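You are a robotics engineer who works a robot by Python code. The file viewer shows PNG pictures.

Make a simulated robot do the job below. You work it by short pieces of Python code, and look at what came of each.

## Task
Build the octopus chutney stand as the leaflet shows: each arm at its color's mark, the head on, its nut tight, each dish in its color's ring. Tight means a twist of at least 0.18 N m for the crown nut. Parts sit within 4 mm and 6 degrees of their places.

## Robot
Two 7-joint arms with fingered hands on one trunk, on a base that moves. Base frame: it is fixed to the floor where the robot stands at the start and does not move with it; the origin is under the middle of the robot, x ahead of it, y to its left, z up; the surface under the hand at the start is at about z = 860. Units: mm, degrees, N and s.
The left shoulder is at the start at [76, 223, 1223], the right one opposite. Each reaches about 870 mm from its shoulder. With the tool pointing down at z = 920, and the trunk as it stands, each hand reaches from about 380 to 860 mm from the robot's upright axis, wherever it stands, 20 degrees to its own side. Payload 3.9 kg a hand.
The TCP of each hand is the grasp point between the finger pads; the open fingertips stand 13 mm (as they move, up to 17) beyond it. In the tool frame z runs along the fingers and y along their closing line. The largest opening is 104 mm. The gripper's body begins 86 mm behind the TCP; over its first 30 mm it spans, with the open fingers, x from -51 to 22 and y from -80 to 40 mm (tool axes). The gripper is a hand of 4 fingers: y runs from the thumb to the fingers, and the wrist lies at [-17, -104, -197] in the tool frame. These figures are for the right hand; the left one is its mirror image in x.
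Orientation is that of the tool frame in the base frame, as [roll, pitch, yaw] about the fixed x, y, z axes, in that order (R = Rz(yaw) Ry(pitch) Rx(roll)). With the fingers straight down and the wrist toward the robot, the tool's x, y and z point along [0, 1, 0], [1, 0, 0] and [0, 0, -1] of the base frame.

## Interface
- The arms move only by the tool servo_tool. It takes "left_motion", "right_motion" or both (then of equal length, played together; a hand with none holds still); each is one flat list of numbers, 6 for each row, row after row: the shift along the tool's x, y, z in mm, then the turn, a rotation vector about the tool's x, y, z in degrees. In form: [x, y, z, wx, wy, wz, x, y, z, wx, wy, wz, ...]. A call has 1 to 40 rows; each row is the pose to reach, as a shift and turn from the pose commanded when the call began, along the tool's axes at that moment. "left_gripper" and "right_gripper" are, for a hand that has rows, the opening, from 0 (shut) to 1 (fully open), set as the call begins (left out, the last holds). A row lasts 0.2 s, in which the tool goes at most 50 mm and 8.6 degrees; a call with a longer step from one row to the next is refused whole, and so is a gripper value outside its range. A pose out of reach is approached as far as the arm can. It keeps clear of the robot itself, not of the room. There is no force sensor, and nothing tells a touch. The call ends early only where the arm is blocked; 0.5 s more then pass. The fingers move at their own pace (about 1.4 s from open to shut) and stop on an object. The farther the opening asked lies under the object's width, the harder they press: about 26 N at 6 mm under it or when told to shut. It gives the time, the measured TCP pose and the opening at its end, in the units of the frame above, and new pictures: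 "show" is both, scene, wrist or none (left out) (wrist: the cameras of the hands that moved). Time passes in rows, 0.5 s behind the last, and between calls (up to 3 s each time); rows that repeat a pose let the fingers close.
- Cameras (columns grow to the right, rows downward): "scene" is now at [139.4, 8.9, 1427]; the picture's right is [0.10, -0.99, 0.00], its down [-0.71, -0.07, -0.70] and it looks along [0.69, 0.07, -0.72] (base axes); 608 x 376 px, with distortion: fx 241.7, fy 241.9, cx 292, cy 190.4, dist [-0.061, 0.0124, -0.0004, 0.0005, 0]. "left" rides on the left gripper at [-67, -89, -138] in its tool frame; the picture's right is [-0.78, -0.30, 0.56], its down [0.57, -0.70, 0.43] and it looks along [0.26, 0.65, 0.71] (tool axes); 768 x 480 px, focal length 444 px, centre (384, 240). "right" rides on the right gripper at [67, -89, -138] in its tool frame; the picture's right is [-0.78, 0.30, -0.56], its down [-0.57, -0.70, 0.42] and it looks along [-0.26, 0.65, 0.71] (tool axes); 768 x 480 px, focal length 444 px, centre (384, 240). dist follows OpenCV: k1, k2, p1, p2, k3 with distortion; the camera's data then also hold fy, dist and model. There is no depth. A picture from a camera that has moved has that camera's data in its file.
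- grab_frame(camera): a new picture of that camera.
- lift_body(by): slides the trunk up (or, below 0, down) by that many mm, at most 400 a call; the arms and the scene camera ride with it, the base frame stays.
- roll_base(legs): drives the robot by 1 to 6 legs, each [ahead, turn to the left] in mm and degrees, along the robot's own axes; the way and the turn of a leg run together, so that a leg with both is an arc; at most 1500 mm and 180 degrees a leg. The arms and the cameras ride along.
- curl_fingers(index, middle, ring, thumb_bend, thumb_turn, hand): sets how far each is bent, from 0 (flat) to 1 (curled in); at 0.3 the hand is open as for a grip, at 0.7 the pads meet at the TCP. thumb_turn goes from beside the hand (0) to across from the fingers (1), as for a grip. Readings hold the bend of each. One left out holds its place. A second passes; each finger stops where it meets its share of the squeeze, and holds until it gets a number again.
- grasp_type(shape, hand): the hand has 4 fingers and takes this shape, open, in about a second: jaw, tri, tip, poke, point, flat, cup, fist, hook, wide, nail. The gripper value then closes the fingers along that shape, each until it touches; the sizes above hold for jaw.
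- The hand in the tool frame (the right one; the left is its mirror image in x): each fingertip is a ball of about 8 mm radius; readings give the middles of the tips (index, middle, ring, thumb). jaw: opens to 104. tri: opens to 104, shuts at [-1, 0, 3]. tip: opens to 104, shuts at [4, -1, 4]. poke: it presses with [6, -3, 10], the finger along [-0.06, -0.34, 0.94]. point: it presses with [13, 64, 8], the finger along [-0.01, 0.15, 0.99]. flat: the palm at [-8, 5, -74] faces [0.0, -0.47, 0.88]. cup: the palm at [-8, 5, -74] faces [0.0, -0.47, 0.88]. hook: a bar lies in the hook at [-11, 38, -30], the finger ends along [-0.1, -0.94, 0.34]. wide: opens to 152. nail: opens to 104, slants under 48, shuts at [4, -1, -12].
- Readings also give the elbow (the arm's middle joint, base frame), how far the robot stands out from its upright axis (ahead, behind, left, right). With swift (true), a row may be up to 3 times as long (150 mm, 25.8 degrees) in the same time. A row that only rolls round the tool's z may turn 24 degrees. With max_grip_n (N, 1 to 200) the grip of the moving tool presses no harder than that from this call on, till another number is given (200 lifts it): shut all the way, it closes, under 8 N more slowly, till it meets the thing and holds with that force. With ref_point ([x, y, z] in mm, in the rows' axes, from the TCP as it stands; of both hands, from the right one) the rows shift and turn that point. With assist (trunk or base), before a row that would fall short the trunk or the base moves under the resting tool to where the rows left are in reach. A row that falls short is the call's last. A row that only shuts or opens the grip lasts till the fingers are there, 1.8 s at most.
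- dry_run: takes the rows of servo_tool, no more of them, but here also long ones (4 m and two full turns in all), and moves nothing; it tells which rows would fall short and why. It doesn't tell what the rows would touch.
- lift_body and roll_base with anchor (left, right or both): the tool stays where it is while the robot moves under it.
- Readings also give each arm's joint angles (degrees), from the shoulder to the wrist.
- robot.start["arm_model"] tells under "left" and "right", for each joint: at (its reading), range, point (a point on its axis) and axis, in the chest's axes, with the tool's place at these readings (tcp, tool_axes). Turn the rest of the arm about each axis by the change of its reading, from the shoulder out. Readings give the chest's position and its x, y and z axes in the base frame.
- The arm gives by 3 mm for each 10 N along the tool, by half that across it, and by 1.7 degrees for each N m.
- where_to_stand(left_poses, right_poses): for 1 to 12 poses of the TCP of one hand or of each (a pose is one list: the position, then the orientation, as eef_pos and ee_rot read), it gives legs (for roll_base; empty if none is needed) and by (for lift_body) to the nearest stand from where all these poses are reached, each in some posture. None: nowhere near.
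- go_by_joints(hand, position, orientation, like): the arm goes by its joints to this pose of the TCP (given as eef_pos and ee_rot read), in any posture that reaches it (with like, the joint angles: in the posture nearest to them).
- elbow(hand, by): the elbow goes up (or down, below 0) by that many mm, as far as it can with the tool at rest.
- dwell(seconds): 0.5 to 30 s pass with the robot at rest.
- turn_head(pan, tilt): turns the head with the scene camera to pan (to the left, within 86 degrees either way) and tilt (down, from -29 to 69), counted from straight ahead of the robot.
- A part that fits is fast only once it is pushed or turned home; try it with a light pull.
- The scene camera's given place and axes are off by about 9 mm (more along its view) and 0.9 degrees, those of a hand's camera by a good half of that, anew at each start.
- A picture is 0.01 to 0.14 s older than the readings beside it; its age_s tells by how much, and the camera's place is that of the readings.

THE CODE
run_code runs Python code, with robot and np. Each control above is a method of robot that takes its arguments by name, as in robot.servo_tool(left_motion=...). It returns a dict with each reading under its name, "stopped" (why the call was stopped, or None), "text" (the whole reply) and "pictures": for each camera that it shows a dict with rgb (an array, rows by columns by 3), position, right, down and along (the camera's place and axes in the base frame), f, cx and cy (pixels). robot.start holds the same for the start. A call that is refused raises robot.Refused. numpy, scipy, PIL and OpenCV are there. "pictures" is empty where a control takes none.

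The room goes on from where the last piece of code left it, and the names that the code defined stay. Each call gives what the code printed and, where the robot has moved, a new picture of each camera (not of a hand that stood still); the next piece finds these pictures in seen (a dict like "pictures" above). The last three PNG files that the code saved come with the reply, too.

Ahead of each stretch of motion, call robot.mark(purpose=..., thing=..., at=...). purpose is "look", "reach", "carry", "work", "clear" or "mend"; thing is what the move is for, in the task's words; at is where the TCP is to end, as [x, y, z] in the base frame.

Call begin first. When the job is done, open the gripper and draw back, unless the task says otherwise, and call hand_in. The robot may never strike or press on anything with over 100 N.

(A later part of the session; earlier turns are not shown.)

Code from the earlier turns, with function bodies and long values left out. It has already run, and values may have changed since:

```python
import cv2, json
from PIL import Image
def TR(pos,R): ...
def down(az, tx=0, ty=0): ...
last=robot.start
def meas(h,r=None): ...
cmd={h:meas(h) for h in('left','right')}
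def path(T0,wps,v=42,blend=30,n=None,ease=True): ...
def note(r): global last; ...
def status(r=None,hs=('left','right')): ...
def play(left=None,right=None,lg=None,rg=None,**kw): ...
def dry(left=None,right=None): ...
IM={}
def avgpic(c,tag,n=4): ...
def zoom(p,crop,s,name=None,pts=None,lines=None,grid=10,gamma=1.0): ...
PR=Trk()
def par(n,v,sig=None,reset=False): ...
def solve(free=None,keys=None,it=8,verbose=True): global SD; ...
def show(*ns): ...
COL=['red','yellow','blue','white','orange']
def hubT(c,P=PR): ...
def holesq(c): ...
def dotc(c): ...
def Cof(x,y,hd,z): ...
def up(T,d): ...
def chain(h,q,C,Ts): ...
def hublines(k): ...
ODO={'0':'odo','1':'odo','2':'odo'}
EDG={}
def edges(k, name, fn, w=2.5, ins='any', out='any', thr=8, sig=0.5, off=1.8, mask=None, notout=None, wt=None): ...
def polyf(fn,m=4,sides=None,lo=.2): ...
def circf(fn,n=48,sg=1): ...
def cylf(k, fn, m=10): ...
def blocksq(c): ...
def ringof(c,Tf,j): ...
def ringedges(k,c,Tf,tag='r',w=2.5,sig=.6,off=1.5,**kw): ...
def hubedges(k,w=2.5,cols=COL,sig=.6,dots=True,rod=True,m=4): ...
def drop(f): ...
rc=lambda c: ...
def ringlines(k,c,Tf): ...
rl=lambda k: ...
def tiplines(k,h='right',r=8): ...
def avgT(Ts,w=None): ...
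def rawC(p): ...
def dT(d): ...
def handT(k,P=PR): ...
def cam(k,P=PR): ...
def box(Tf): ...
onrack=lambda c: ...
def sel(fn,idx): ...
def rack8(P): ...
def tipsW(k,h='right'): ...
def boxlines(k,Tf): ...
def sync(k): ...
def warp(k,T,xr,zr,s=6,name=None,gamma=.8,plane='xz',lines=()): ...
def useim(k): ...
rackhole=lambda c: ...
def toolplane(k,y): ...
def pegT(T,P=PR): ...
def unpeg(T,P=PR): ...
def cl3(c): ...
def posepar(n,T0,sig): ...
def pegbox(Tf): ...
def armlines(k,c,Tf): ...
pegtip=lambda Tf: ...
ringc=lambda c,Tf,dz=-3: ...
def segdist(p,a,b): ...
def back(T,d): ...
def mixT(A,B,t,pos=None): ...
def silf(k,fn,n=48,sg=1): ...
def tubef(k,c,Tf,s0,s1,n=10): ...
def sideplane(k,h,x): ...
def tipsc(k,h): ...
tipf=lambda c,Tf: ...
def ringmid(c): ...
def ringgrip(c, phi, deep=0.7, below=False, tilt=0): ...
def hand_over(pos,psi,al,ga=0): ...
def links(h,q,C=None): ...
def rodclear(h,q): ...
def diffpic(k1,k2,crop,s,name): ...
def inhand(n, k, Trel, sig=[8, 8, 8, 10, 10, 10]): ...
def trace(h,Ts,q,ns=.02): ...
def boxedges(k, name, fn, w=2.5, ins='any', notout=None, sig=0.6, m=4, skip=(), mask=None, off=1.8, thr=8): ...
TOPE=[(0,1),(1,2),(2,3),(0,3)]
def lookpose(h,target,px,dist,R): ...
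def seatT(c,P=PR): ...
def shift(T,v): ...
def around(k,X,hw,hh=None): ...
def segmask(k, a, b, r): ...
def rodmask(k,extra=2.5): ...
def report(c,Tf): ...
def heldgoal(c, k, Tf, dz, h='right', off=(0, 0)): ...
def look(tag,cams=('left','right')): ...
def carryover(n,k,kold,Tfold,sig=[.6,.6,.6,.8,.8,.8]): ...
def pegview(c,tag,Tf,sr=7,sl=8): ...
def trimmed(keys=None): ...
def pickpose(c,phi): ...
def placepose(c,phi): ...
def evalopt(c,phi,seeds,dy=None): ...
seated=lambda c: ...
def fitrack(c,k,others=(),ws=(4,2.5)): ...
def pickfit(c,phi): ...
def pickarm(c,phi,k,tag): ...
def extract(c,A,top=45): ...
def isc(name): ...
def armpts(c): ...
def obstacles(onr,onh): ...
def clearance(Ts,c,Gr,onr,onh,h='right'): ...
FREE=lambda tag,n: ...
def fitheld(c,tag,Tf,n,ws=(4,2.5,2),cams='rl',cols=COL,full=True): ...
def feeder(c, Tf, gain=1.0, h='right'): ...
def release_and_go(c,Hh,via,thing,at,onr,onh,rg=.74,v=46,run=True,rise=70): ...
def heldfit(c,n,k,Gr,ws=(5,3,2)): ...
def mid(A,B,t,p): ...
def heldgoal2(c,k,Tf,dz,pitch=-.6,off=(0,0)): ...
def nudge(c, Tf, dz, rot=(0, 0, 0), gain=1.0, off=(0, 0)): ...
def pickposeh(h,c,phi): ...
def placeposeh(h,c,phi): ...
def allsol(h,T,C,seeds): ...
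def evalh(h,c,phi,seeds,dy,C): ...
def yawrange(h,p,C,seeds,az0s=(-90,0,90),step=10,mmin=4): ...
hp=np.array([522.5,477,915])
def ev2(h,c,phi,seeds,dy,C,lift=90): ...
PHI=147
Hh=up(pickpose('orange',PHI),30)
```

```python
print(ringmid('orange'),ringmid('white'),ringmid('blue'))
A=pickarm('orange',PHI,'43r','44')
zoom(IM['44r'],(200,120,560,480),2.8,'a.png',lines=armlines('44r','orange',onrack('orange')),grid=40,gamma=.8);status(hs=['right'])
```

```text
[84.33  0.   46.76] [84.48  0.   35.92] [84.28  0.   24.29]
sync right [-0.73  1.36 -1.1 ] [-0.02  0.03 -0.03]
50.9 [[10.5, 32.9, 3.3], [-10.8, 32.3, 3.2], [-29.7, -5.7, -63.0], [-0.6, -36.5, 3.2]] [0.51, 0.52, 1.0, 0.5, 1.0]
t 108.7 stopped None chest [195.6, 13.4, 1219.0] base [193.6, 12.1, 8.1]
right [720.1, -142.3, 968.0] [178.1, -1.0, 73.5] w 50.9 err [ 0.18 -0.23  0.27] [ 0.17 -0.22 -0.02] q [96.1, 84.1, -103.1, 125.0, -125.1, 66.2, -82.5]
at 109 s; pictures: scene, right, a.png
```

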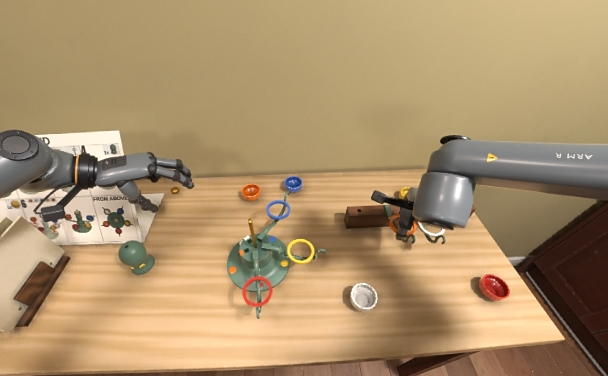

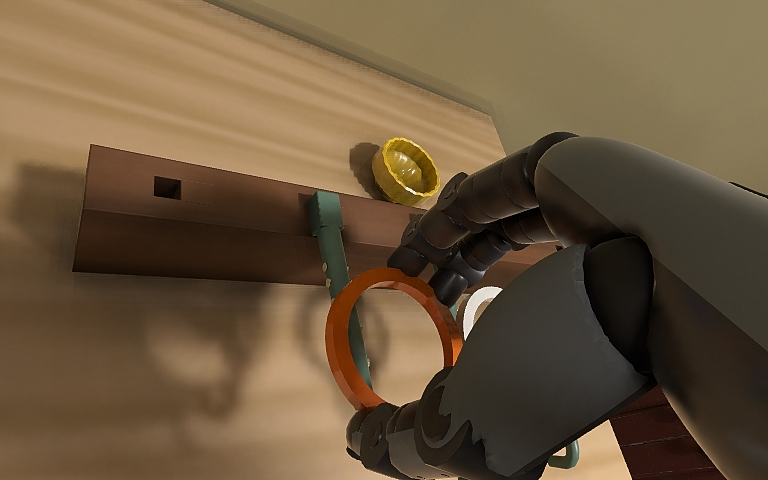

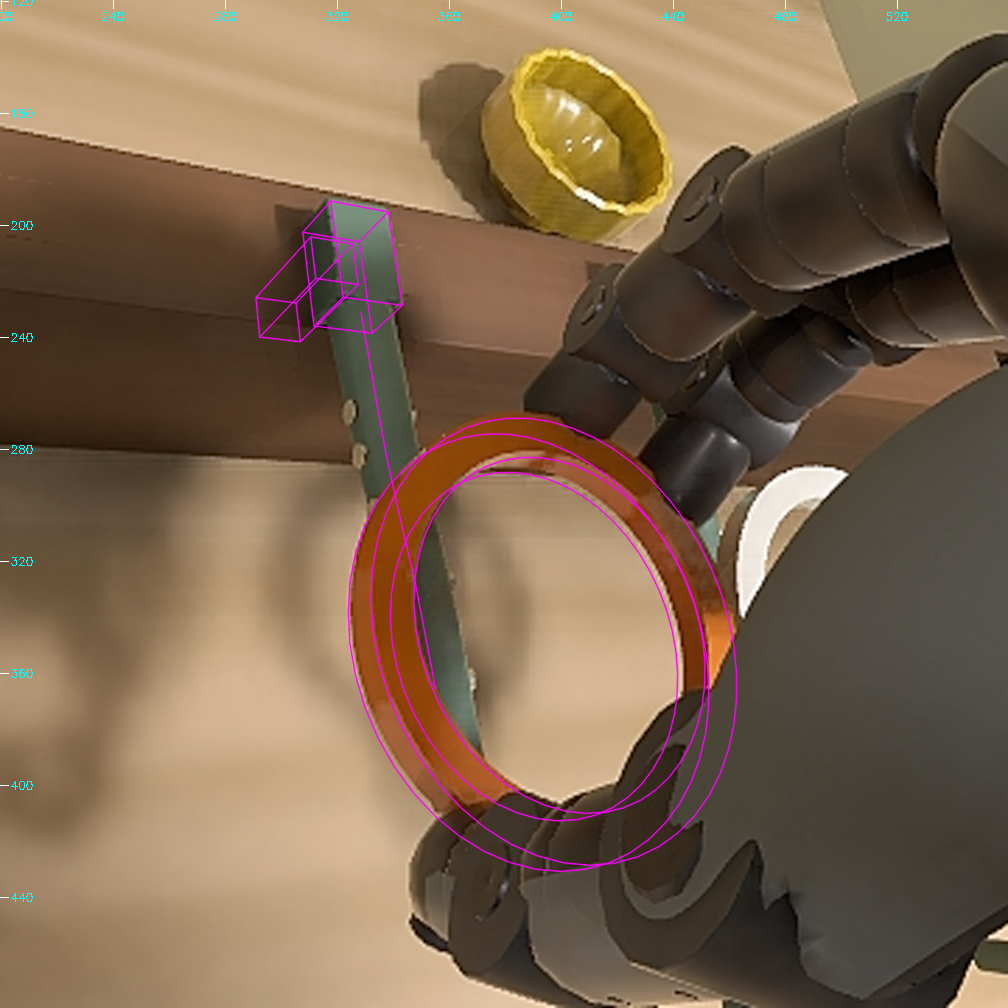

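```python
Ts,Gr=extract('orange',A)
robot.mark(purpose='carry',thing='orange arm',at=list(placepose('orange',PHI)[:3,3]))
play(right=Ts);status(hs=['right'])
look('45',('right',))
h45=heldfit('orange','h45','45r',Gr)
zoom(IM['45r'],(220,140,500,440),3.3,'a.png',lines=armlines('45r','orange',h45),grid=40,gamma=.7);
```

```text
t 111.1 stopped None chest [195.7, 13.3, 1219.0] base [193.6, 12.1, 8.1]
right [720.3, -143.0, 1014.9] [179.7, 0.0, 73.3] w 50.8 err [-0.81 -0.94 -0.73] [-0.09 -0.29 -0.26] q [100.3, 87.6, -99.9, 124.2, -115.7, 69.3, -90.9]
[[11, 16], 12, 15] [-0.27 -0.53  0.55  0.28 -0.56  0.38]
at 111 s; pictures: scene, right, a.png
```

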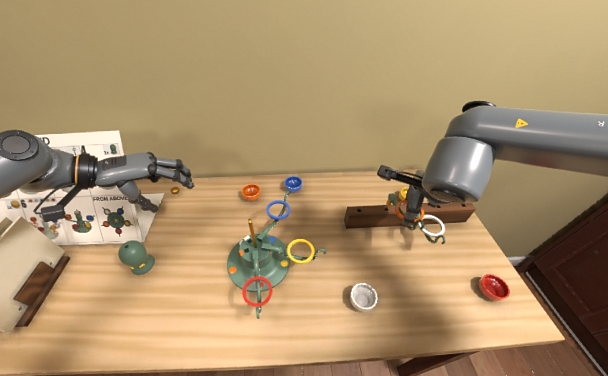

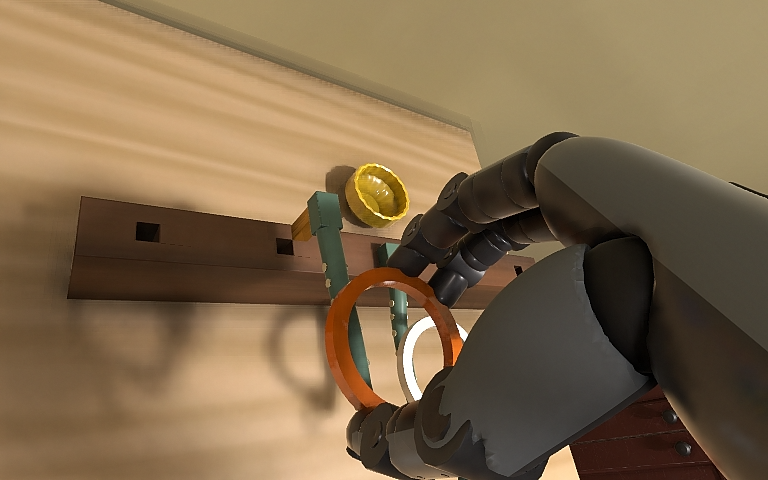

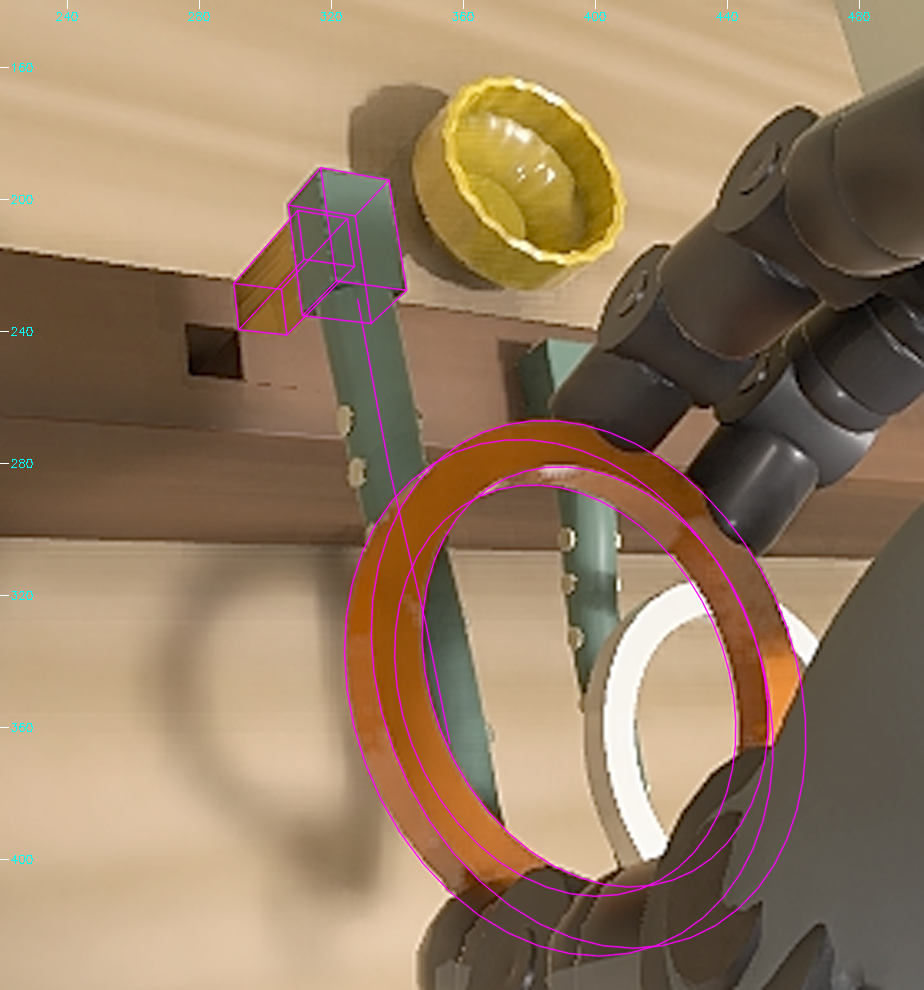

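```python
sync('45r');Gr=np.linalg.inv(pegT(h45(PR)))@handT('45r')
def afterleg(b,ahead,turn):
    t=np.radians(turn);ch=ahead*(np.sinc(t/2/np.pi));a=np.radians(b[2])+t/2
    return np.array([b[0]+ch*np.cos(a),b[1]+ch*np.sin(a),b[2]+turn])
b0=np.array(last['robot x, y, heading']);qR=np.array(last['right_joint angles']);qL=np.array(last['left_joint angles'])
def plan_or(R0,Gr):
    Ho=seatT('orange')@TR([0,0,33],np.eye(3))@Gr;out=seatT('orange')[:3,0]
    return [mixT(R0,Ho,.5,np.array([590,170,1128.])),shift(Ho,out*22+[0,0,105]),shift(Ho,out*15+[0,0,40]),Ho]
def plan_wh(A,B):
    out=seatT('white')[:3,0]
    return [up(A,90),mixT(A,B,.3,np.array([770,-60,1060.])),mixT(A,B,.7,np.array([745,200,1070.])),shift(B,out*20+[0,0,85]),up(B,33),B]
for leg,dz in[((-50,22),95),((-50,26),95),((-30,26),95),((-70,25),95),((-50,25),130),((-20,25),130)]:
    b=afterleg(b0,*leg);Cz=Cof(*b,1219+dz);M=Cz@np.linalg.inv(Cof(*b0,1219))
    R0=M@cmd['right'];W=plan_or(R0,Gr)+[seatT('orange')@Gr]
    r,q=chain('right',qR,Cz,W);print(leg,dz,b.round(),'orange',[x[1] if x[0]<2 else -x[0] for x in r],'q2',q[1].round())
    for phi in(100,112):
        A=pickpose('white',phi);B=placepose('white',phi)
        r,q2=chain('right',q,Cz,[up(W[-1],130),up(A,110),A]+plan_wh(A,B));print('   white',phi,[x[1] if x[0]<2 else -x[0] for x in r],q2.round())
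    W=[TR(hp+[0,0,120],down(-60)),TR(hp,down(-60)),TR(hp+[0,0,190],down(-60)),TR([603,186,1105],down(-66)),TR([603,186,985],down(-66)),TR([603,186,1105],down(-66)),TR([740,480,1000],down(0)),TR([769,528,875],down(0))]
    r,q=chain('left',qL,Cz,W);print('   head,nut',[x[1] if x[0]<2 else -x[0] for x in r],q.round())
```

```text
sync right [-0.66 -0.53 -0.51] [-0.1  -0.2  -0.21]
(-50, 22) 95 [147.  -4.  30.] orange [19, 9, 14, 16, 17] q2 6.0
   white 100 [11, 29, 37, 30, 11, -18, 33, 37, 35] [ 76.  24. -94.  37. -41.  78.  67.]
   white 112 [11, 26, 33, 26, 12, -32, 17, 23, 20] [ 74.  15. -87.  22. -51.  91.  55.]
   head,nut [39, 45, 33, 36, 42, 36, 57, -64] [ 64.  15. -69.  22.  91. -33. -21.]
(-50, 26) 95 [147.  -6.  34.] orange [18, 10, 15, 18, 18] q2 12.0
   white 100 [12, 27, 34, 28, 10, 1, 33, 37, 38] [ 72.  32. -87.  45. -48.  77.  70.]
   white 112 [12, 24, 31, 24, 11, -15, 23, 29, 29] [ 74.  26. -90.  35. -47.  86.  59.]
   head,nut [38, 44, 33, 40, 46, 40, 50, -103] [ 66.   7. -67.  14.  97. -36. -30.]
(-30, 26) 95 [166.   1.  34.] orange [18, 12, 17, 19, 20] q2 13.0
   white 100 [13, 23, 31, 24, 9, 7, 36, 41, 41] [ 71.  36. -87.  53. -48.  74.  73.]
   white 112 [13, 20, 27, 21, 10, 4, 28, 32, 33] [ 73.  31. -90.  45. -48.  82.  62.]
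   head,nut [39, 45, 34, 35, 41, 35, 55, -67] [ 64.  12. -71.  24.  91. -34. -21.]
(-70, 25) 95 [129. -12.  33.] orange [19, 9, 14, 16, 17] q2 10.0
   white 100 [10, 29, 39, 31, 10, -40, 32, 36, 31] [ 76.  26. -97.  33. -37.  80.  64.]
   white 112 [10, 28, 35, 29, 12, -49, 10, 24, 14] [  76.   15. -100.   16.  -38.   92.   51.]
   head,nut [37, 43, 32, 44, 50, 44, 41, -125] [ 67.   1. -65.   3.  98. -35. -36.]
(-50, 25) 130 [147.  -5.  33.] orange [20, 12, 16, 18, 19] q2 8.0
   white 100 [13, 29, 39, 31, 13, -5, 31, 36, 34] [ 68.  26. -83.  36. -52.  78.  67.]
   white 112 [13, 26, 35, 27, 14, -42, 26, 30, 22] [ 73.  19. -96.  24. -42.  86.  53.]
   head,nut [40, 46, 35, 40, 48, 40, 48, -132] [ 62.   5. -65.  10.  98. -34. -35.]
(-20, 25) 130 [175.   5.  33.] orange [20, 14, 18, 20, 21] q2 9.0
   white 100 [15, 23, 33, 25, 13, 9, 38, 42, 43] [ 68.  32. -87.  50. -51.  72.  72.]
   white 112 [15, 20, 29, 21, 13, 6, 30, 34, 34] [ 70.  27. -89.  42. -50.  81.  61.]
   head,nut [42, 48, 37, 32, 41, 32, 55, -77] [ 60.  13. -71.  25.  91. -31. -22.]
at 111 s; pictures: none, as the robot has not moved
```

```python
r0=last;m0={h:meas(h) for h in('left','right')}
r=note(robot.lift_body(by=110));print(r['stopped'])
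r=note(robot.roll_base(legs=[[-20,26]]));print(r['stopped'])
for h in('left','right'):cmd[h]=meas(h)
status()
look('46',('left','right','scene'))
zoom(IM['46r'],(0,0,768,480),1.5,'a.png',lines=hublines('46r')+armlines('46r','blue',seated('blue'))+armlines('46r','yellow',seated('yellow')),grid=40,gamma=.8)
zoom(IM['46l'],(400,0,768,400),2.6,'b.png',lines=hublines('46l')+armlines('46l','blue',seated('blue'))+armlines('46l','yellow',seated('yellow')),grid=40,gamma=.8);
```

```text
None
None
t 115.3 stopped None chest [175.6, 7.0, 1326.1] base [178.4, 6.6, 33.4]
left [399.1, 513.6, 1160.1] [155.6, 0.0, 67.5] w 81.6 err [0. 0. 0.] [0. 0. 0.] q [-30.3, 86.4, 31.0, 122.0, 134.6, -45.3, -52.5]
right [716.6, 94.0, 1125.4] [179.6, 0.1, 99.1] w 50.3 err [0. 0. 0.] [0. 0. 0.] q [102.7, 87.4, -102.3, 124.2, -115.2, 68.8, -90.7]
at 115 s; pictures: scene, right, left, a.png, b.png
```

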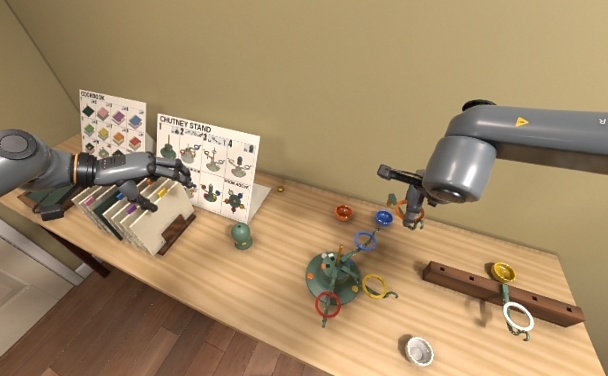

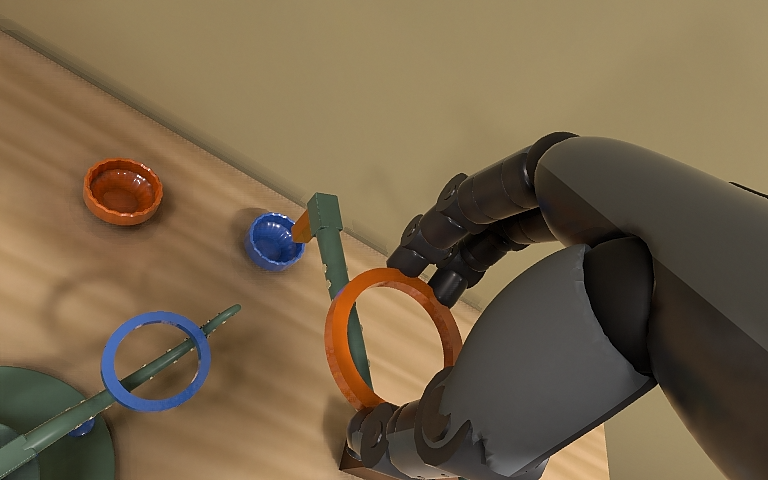

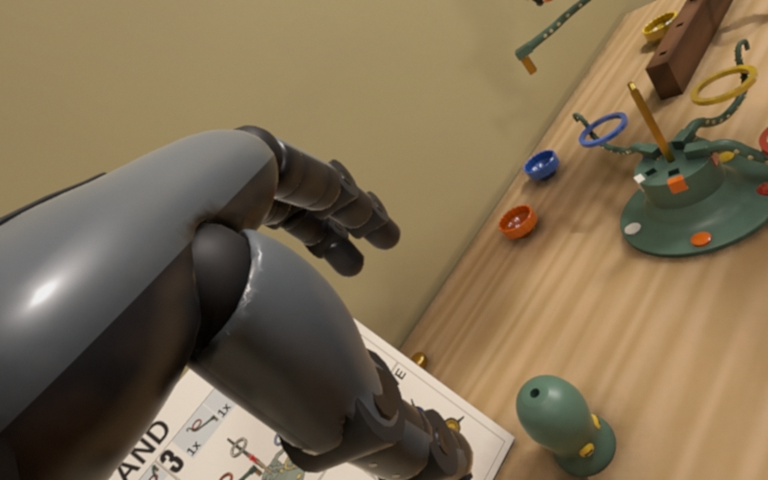

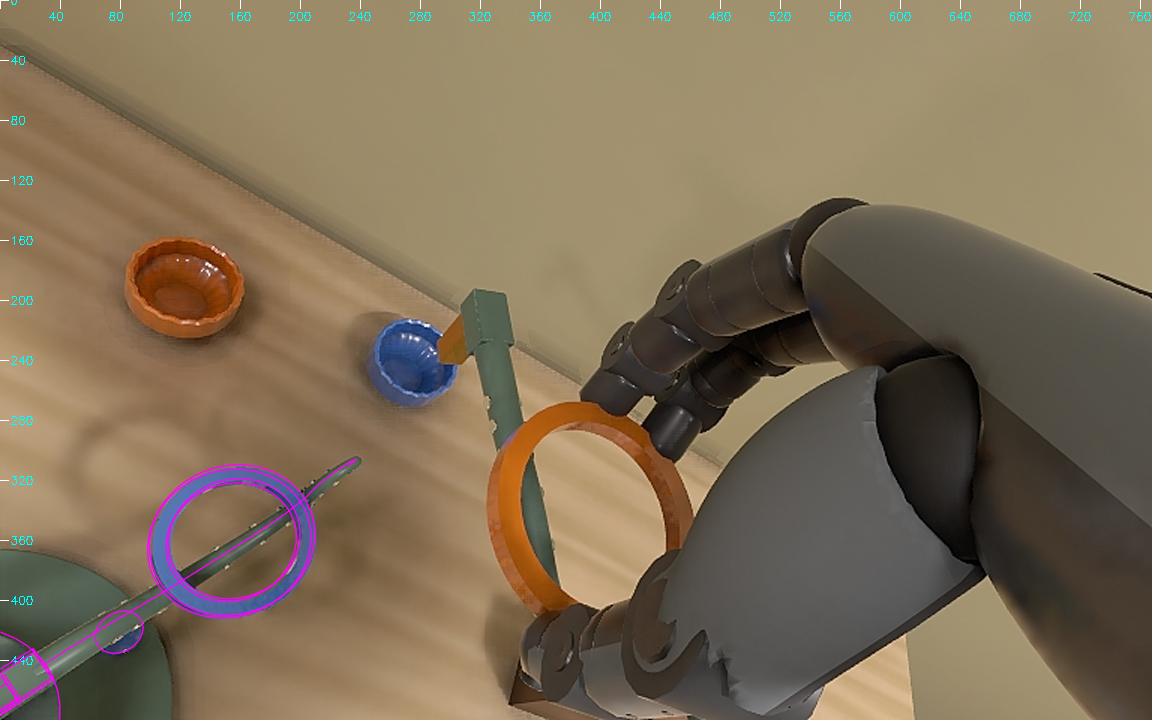

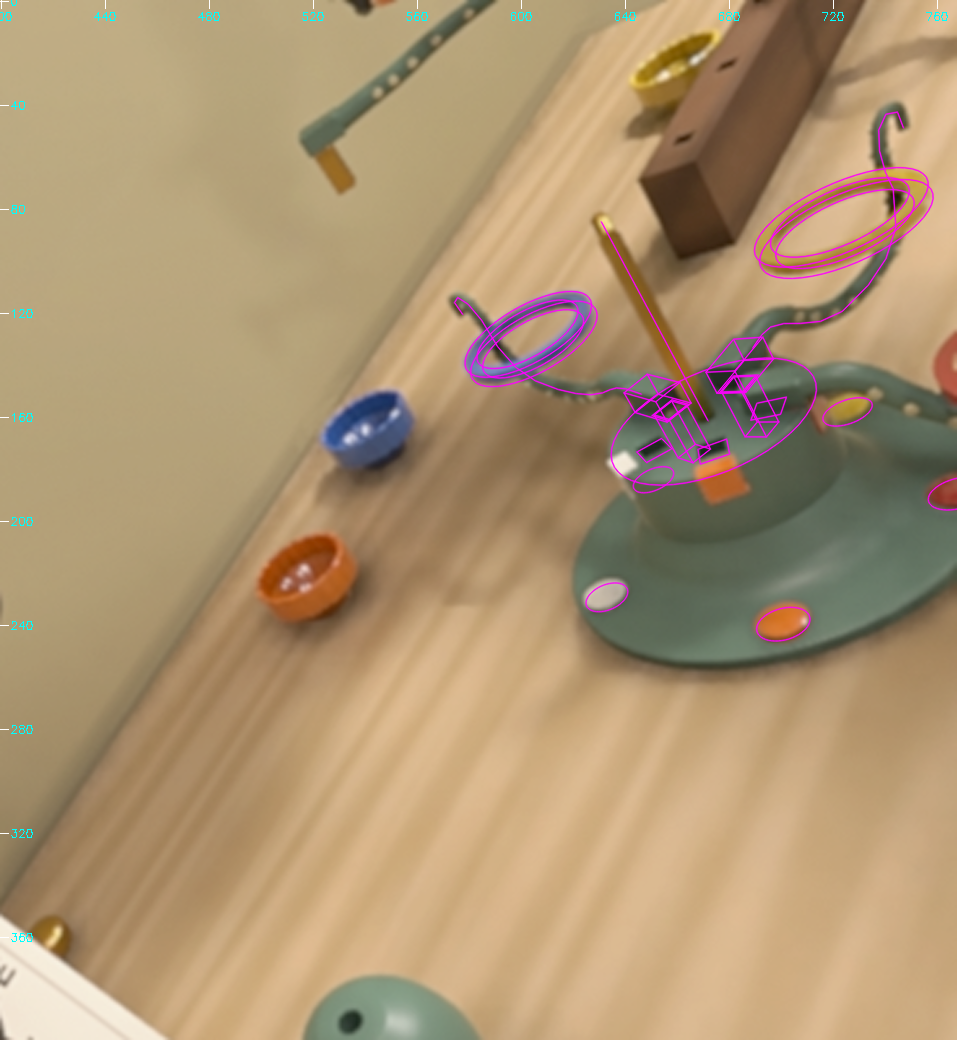

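```python
par('odo2',np.zeros(3),[1.5,1.5,.2])
for i in range(46,400):ODO[str(i)]='odo2'
print(hubedges('46l',2.5,cols=['white','orange'],dots=True,rod=True))
print(ringedges('46r','blue',seated('blue'),'s',w=3,off=2.5,sig=1.2))
solve(free=['odo2','e_46l','e_46r'],it=3);show('odo2','e_46l','e_46r')
h46=heldfit('orange','h46','46r',Gr,ws=(3,2))
sync('46r');Gr=np.linalg.inv(pegT(h46(PR)))@handT('46r')
R0=cmd['right'].copy();Ho=seatT('orange')@TR([0,0,33],np.eye(3))@Gr;out=seatT('orange')[:3,0]
wps=[mixT(R0,Ho,.55,np.array([585,195,1130.])),shift(Ho,out*22+[0,0,100]),shift(Ho,out*14+[0,0,40]),Ho]
Ts=path(R0,wps,v=46,blend=35)
print(len(Ts),dry(right=Ts)['text'][:300])
print(clearance(Ts,'orange',Gr,['white'],['red','yellow','blue']))
b,q2=trace('right',Ts,np.array(last['right_joint angles']));print(b.T,q2.round())
print(np.array([T[:3,3] for T in Ts]).round().T)
print(links('right',q2).round(),links('left',np.array(last['left_joint angles'])).round())
```

```text
[11, 9, 32, 20, 3, 0, 0, 7, 3]
[38, 26]
worst [(('46l', 'hubrim'), 0.9), (('46l', 'holewhite'), 0.8), (('46l', 'dotred'), 0.7), (('46l', 'holeorange'), 0.5), (('46l', 'dotorange'), 0.5), (('46l', 'rodside'), 0.4), (('46l', 'dotwhite'), 0.4), (('46r', 'sring0blue'), 0.4)]
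odo2 [-0.28  0.06  0.08] +- [0.66 1.22 0.11]
e_46l [-0.16 -0.25  0.05  0.04 -0.02  0.03] +- [0.55 0.56 0.6  0.08 0.08 0.09]
e_46r [ 0.04  0.21 -0.61 -0.03  0.02  0.01] +- [0.58 0.55 0.54 0.11 0.11 0.11]
[[16, 16], 17, 13] [ 0.18  0.55 -0.3   0.8  -0.61  0.26]
sync right [-0.51  1.16  0.5 ] [-0.03  0.05  0.1 ]
16 every row is in reach
right fingertips at the last pose, as now bent (base frame): [[550.0, 234.0, 1008.0], [529.0, 233.0, 1008.0], [505.0, 267.0, 1075.0], [532.0, 302.0, 1009.0]]
[[ 79  78  78  80  75  70  67  64  50  36  27  26  31  30  22  17]
 [146 128 113 103  99 100 104  99  97  97 100 106 113  91  77  68]]
[[  0   0   0   0   0   0   0   0   0   0   0   0   0   0   0   0]
 [ 20  21  23  23  19  17  15  15  14  14  14  13  13  17  19  20]
 [163 145 128 114 104  98  98 100 105 112 122 135 141 121 111 107]
 [233 232 234 239 246 254 262 269 275 280 285 289 283 250 225 213]] [ 102.   13. -113.   68.  -62.   95.    2.]
[[ 707.  688.  669.  650.  631.  612.  594.  579.  567.  556.  545.  534.  524.  527.  532.  535.]
 [ 102.  117.  131.  145.  160.  174.  189.  204.  219.  235.  251.  266.  280.  277.  271.  267.]
 [1126. 1127. 1127. 1128. 1129. 1129. 1130. 1128. 1125. 1122. 1119. 1115. 1100. 1057. 1026. 1012.]]
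[[ 370. -123. 1350.]
 [ 573.   83. 1380.]
 [ 587.  184. 1333.]
 [ 563.  378. 1208.]
 [ 502.  370. 1207.]
 [ 507.  337. 1164.]
 [ 535.  267. 1012.]] [[ 102.  225. 1329.]
 [ -77.  454. 1325.]
 [  23.  506. 1330.]
 [ 250.  553. 1339.]
 [ 242.  597. 1296.]
 [ 287.  579. 1270.]
 [ 399.  514. 1160.]]
at 115 s; pictures: scene
```

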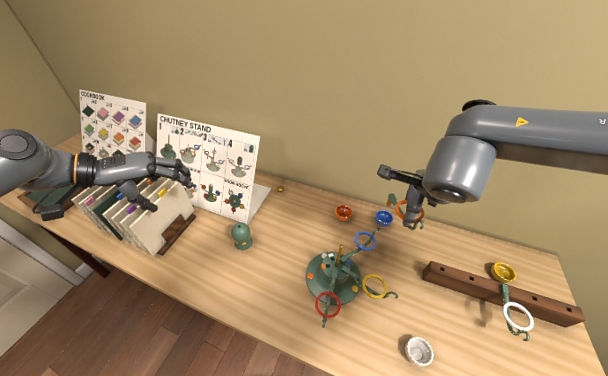

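```python
play(right=Ts+[Ts[-1]]);status()
look('47')
h47=carryover('h47','47r','46r',h46,[1,1,1,1.2,1.2,1.2]);useim('47l')
D=report('orange',h47)
s=hubT('orange')[:3,3]
zoom(IM['47r'],around('47r',s+[0,0,12],60),8,'a.png',lines=armlines('47r','orange',h47)+hublines('47r')[:5],grid=20,gamma=.7)
zoom(IM['47l'],around('47l',s+[0,0,12],120),4,'b.png',grid=20,gamma=.7);
```

```text
t 119.1 stopped None chest [176.5, 6.2, 1324.5] base [178.4, 6.6, 33.5]
left [399.1, 513.5, 1160.2] [155.6, 0.1, 67.5] w 81.6 err [ 0.  -0.1  0.1] [-0.09  0.04  0.  ] q [-30.4, 86.4, 31.3, 122.0, 134.6, -45.4, -52.4]
right [535.3, 266.6, 1010.9] [179.7, -1.3, 5.8] w 49.7 err [ 0.24 -0.41 -1.  ] [ 0.05  0.25 -0.06] q [99.3, 14.4, -109.6, 68.5, -65.6, 96.7, 2.8]
peg tip in socket frame [0.99 0.21 6.55] root [ 0.9   0.15 32.27] rot [ 0.14 -0.19  0.  ]
at 119 s; pictures: scene, right, a.png, b.png
```

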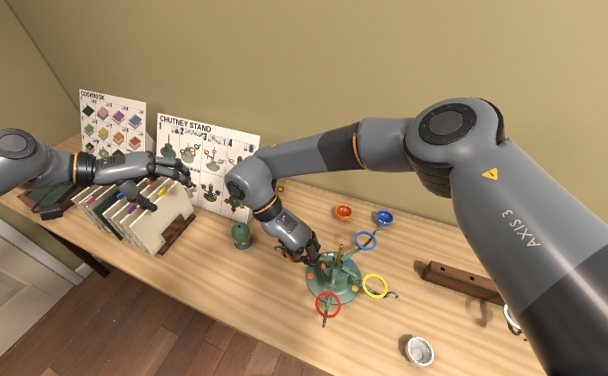

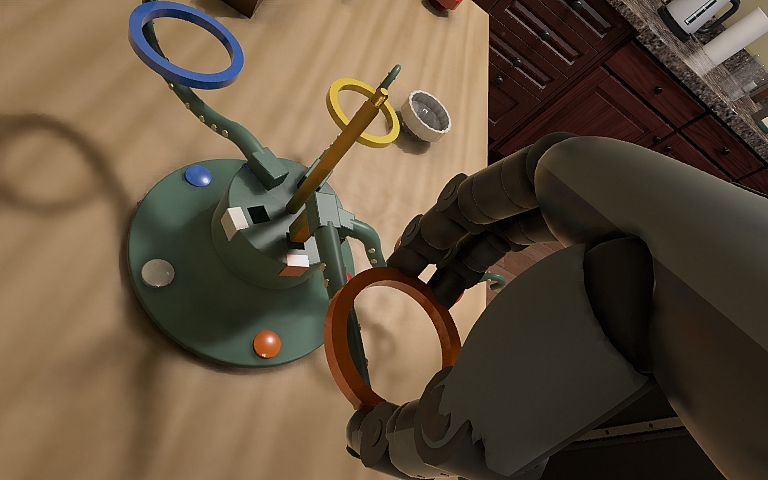

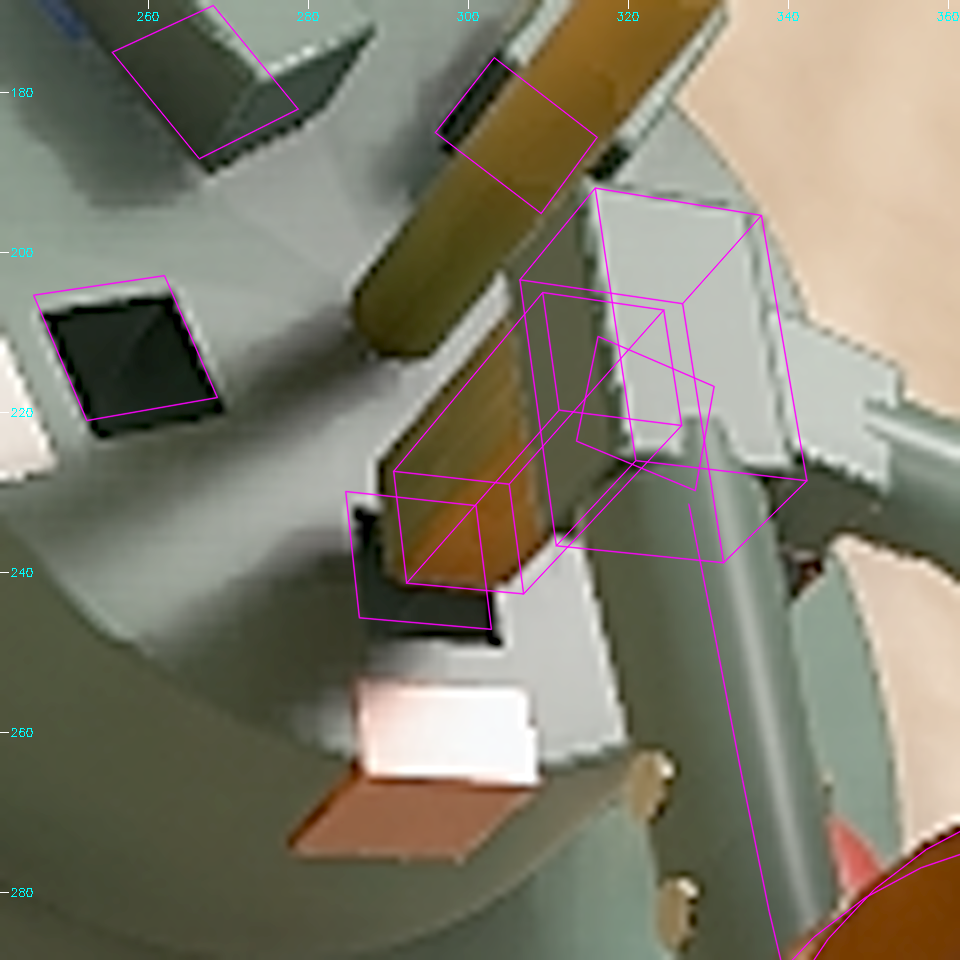

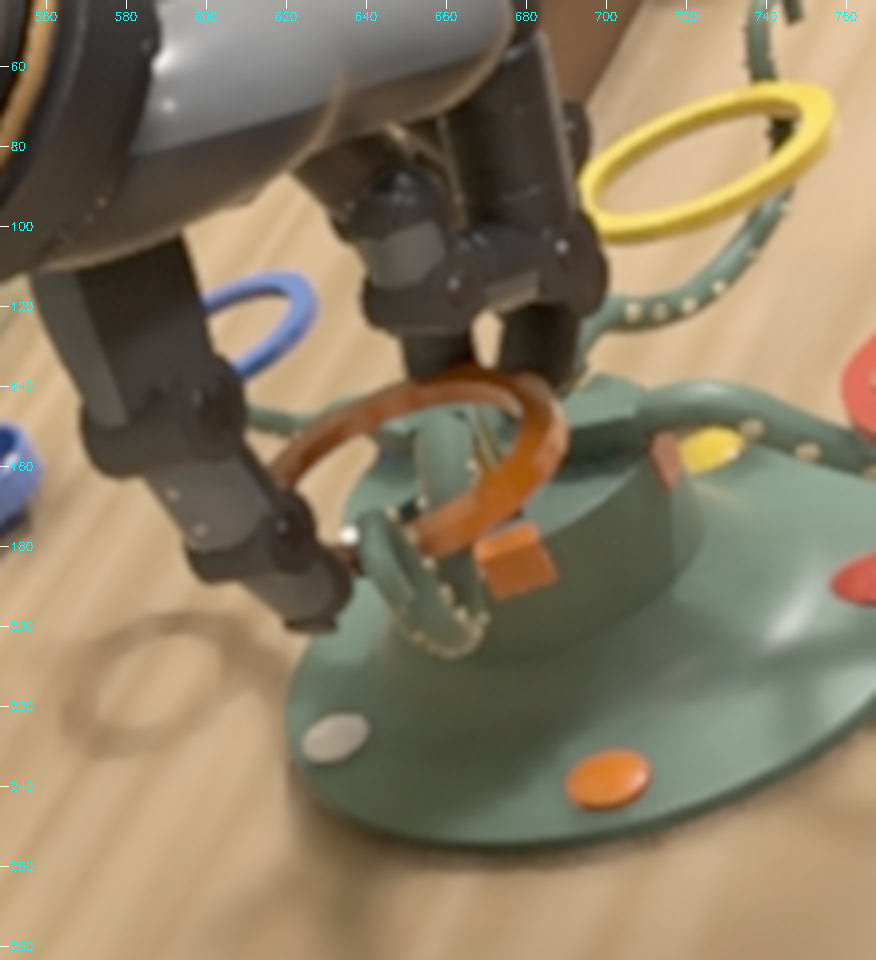

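```python
def fitheld2(c,tag,Tf,n,ws=(4,2.5,2),cols=('white','orange'),left=True,full=False,lpeg=False,rthr=12):
    k=tag+'r';kl=tag+'l'
    for w in ws:
        m=rodmask(k);o=[]
        o.append([edges(k,'hole'+cc,polyf(holesq(cc),5),w,ins='dark',sig=.5,notout='dark',thr=15) for cc in cols])
        o.append(edges(k,'hubrim',circf(lambda P:(P['hub'][:3],P['hubg'][2],np.eye(3)),60),w,sig=1.2,thr=10))
        o.append([edges(k,'dot'+cc,circf((lambda cc:lambda P:(dotc(cc)(P),P['dotr'][0],np.eye(3)))(cc),12),w,out='green',sig=1.2,thr=15) for cc in COL])
        o.append(edges(k,'rodside',cylf(k,lambda P:(P['hub'][:3]+[0,0,25],P['hub'][:3]+[0,0,85],P['rodr'][0])),w,ins='brass',notout='brass',sig=.8))
        if c!='white':o.append(ringedges(k,c,Tf,'k',w=w+1,off=2.5,sig=.8))
        else:o.append([edges(k,'kring%d'%j+c,silf(k,ringof(c,Tf,j),48,1-2*j),w,sig=1.,thr=rthr,mask=handmask) for j in(0,1)])
        o.append(boxedges(k,'k_blk',box(Tf),w,'any',None,mask=m,thr=12,sig=.7))
        o.append(boxedges(k,'k_peg',pegbox(Tf),w,'peg','peg',skip=TOPE,mask=m,m=6,sig=.5))
        if left:
            o.append(hubedges(kl,w,cols=cols if lpeg else [],dots=True,rod=False))
            if c!='white':o.append(ringedges(kl,c,Tf,'k',w=min(w,2.5),off=1.5,sig=.8))
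            else:o.append([edges(kl,'kring%d'%j+c,silf(kl,ringof(c,Tf,j),48,1-2*j),min(w,2.5),sig=1.,thr=14,ins='white',notout='white',off=1.5) for j in(0,1)])
            if lpeg:
                ml=rodmask(kl);o.append(boxedges(kl,'k_blk',box(Tf),w,'green','green',mask=ml));o.append(boxedges(kl,'k_peg',pegbox(Tf),w,'brass','brass',skip=TOPE,mask=ml,m=5))
        solve(free=FREE(tag,n),it=3,verbose=False)
    if full:solve(it=2)
    print(o,PR[n],SD[n]);return report(c,Tf)
D=fitheld2('orange','47',h47,'h47',full=True)
def pv(c,tag,Tf,r=40,sc=12):
    s=hubT(c)[:3,3]+[0,0,8];k=tag+'r'
    zoom(IM[k],around(k,s,r),sc,'a.png',lines=armlines(k,c,Tf)+hublines(k)[:5],grid=20,gamma=.6)
    zoom(IM[k],around(k,s,r),sc,'b.png',grid=20,gamma=.6)
pv('orange','47',h47)
zoom(IM['47l'],around('47l',s+[0,0,12],80),6,'c.png',lines=armlines('47l','orange',h47),grid=20,gamma=.7);
```

```text
worst [(('x', 'block_on_rack'), 1.8), (('6l', 'f_tube'), 1.4), (('22r', 'kring0red'), 1.4), (('39l', 'k_blk'), 1.4), (('43r', 'rring0orange'), 1.4), (('7r', 'fring0yellow'), 1.3), (('15l', 'k_peg'), 1.3), (('31r', 'k_blk'), 1.3)]
[[15, 9], 41, [0, 0, 6, 10, 8], 16, [0, 0], 15, 10, [29, 2, 2, 0, 0, 2], [0, 6]] [-0.22 -0.09  0.01 -0.8  -0.05  0.63] [0.55 0.59 0.6  0.46 0.34 0.61]
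peg tip in socket frame [-0.65 -1.58  6.21] root [-0.75 -1.27 32.01] rot [-0.7  -0.21  0.56]
at 119 s; pictures: a.png, b.png, c.png
```

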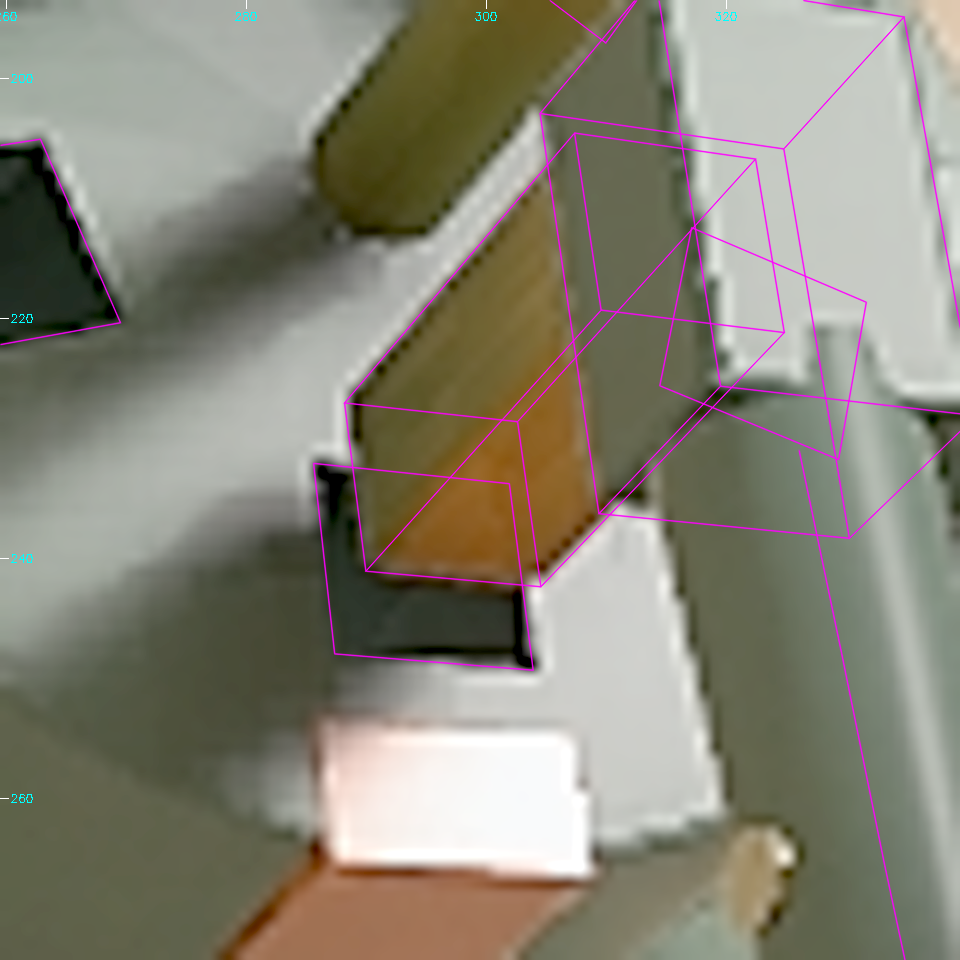

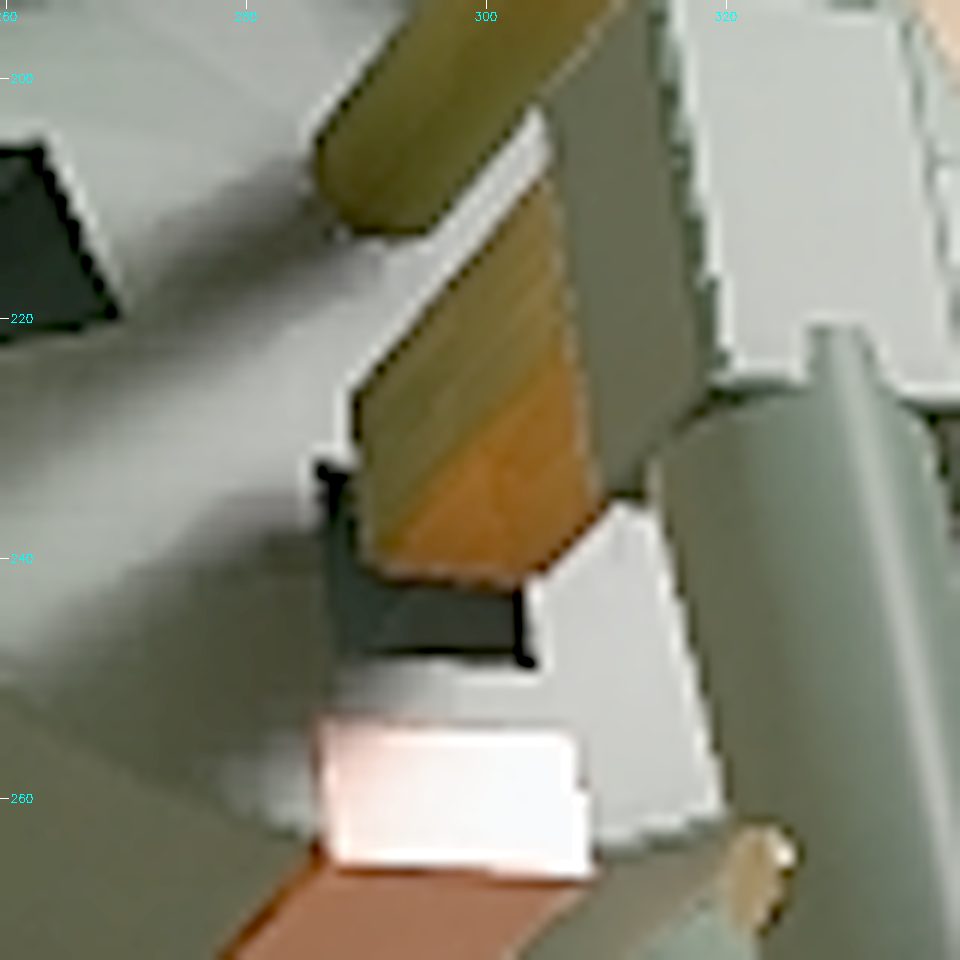

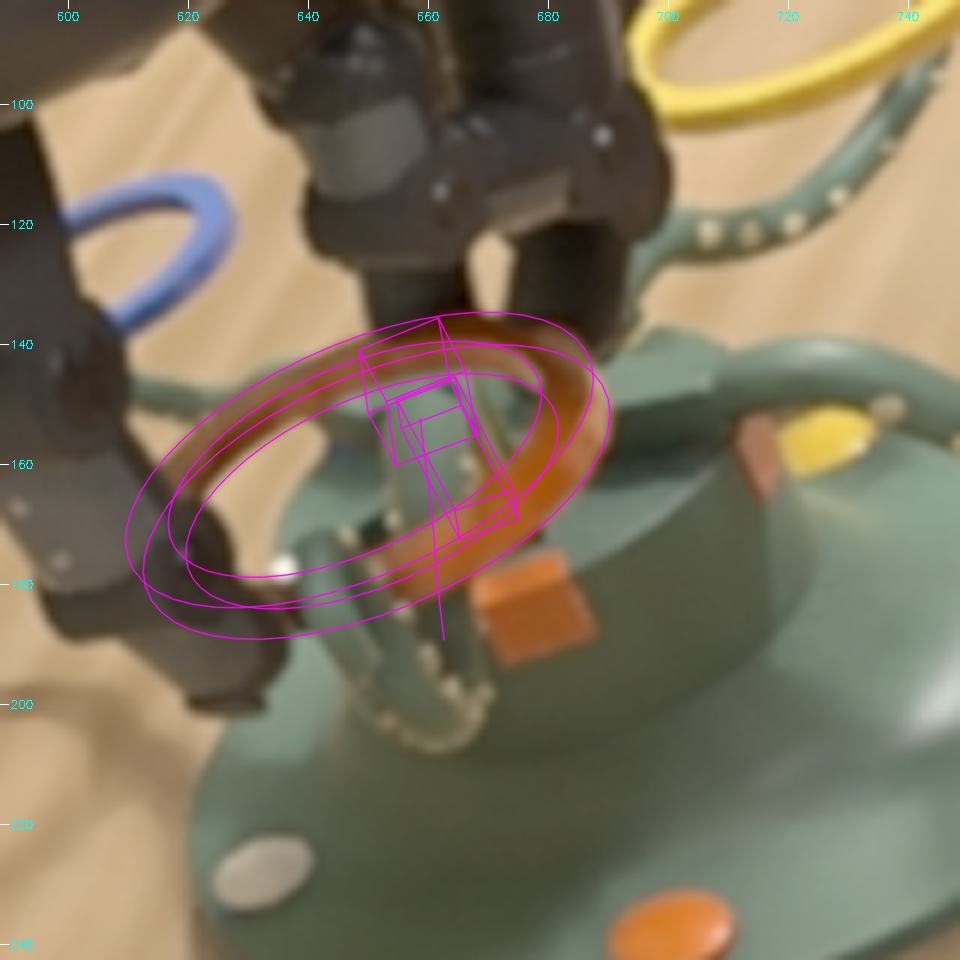

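```python
hs=cv2.cvtColor(IM['47r']['rgb'],cv2.COLOR_RGB2HSV)
print([hs[v,u].tolist() for u,v in[(335,330),(330,350),(350,285),(390,275),(430,300),(452,345),(355,385),(380,330),(310,380)]])
_isc3=isc
def isc(name):
    if name=='orange':
        def f(c):
            hsv=cv2.cvtColor(np.clip(c,0,255).astype(np.uint8).reshape(-1,1,3),cv2.COLOR_RGB2HSV).reshape(-1,3).astype(float);H,S_,V=hsv[:,0]*2,hsv[:,1],hsv[:,2]
            return (H>6)&(H<30)&(S_>140)&(V>35)
        return f
    return _isc3(name)
D=fitheld2('orange','47',h47,'h47',ws=(3,2.5,2),full=True)
pv('orange','47',h47)
zoom(IM['47r'],(280,180,480,420),4,'b.png',lines=armlines('47r','orange',h47),pts=np.vstack([EDG[('47r','kring%dorange'%j)] for j in(0,1)]),grid=20,gamma=.6)
zoom(IM['47l'],around('47l',s+[0,0,12],80),6,'c.png',lines=armlines('47l','orange',h47),grid=20,gamma=.7);
```

```text
[[12, 244, 92], [11, 207, 138], [12, 255, 86], [11, 255, 67], [9, 255, 56], [11, 243, 83], [12, 249, 84], [16, 117, 151], [16, 99, 176]]
worst [(('x', 'block_on_rack'), 2.0), (('6l', 'f_tube'), 1.4), (('22r', 'kring0red'), 1.4), (('39l', 'k_blk'), 1.4), (('43r', 'rring0orange'), 1.4), (('47r', 'kring0orange'), 1.4), (('7r', 'fring0yellow'), 1.3), (('15l', 'k_peg'), 1.3)]
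[[15, 9], 41, [0, 3, 6, 10, 8], 16, [17, 16], 14, 10, [29, 2, 2, 0, 0, 3], [13, 12]] [-0.53 -0.52 -0.22 -0.8  -0.19  0.14] [0.27 0.35 0.45 0.26 0.16 0.26]
peg tip in socket frame [-0.96 -1.24  5.61] root [-1.12 -0.93 31.42] rot [-0.7  -0.35  0.07]
at 119 s; pictures: a.png, b.png, c.png
```

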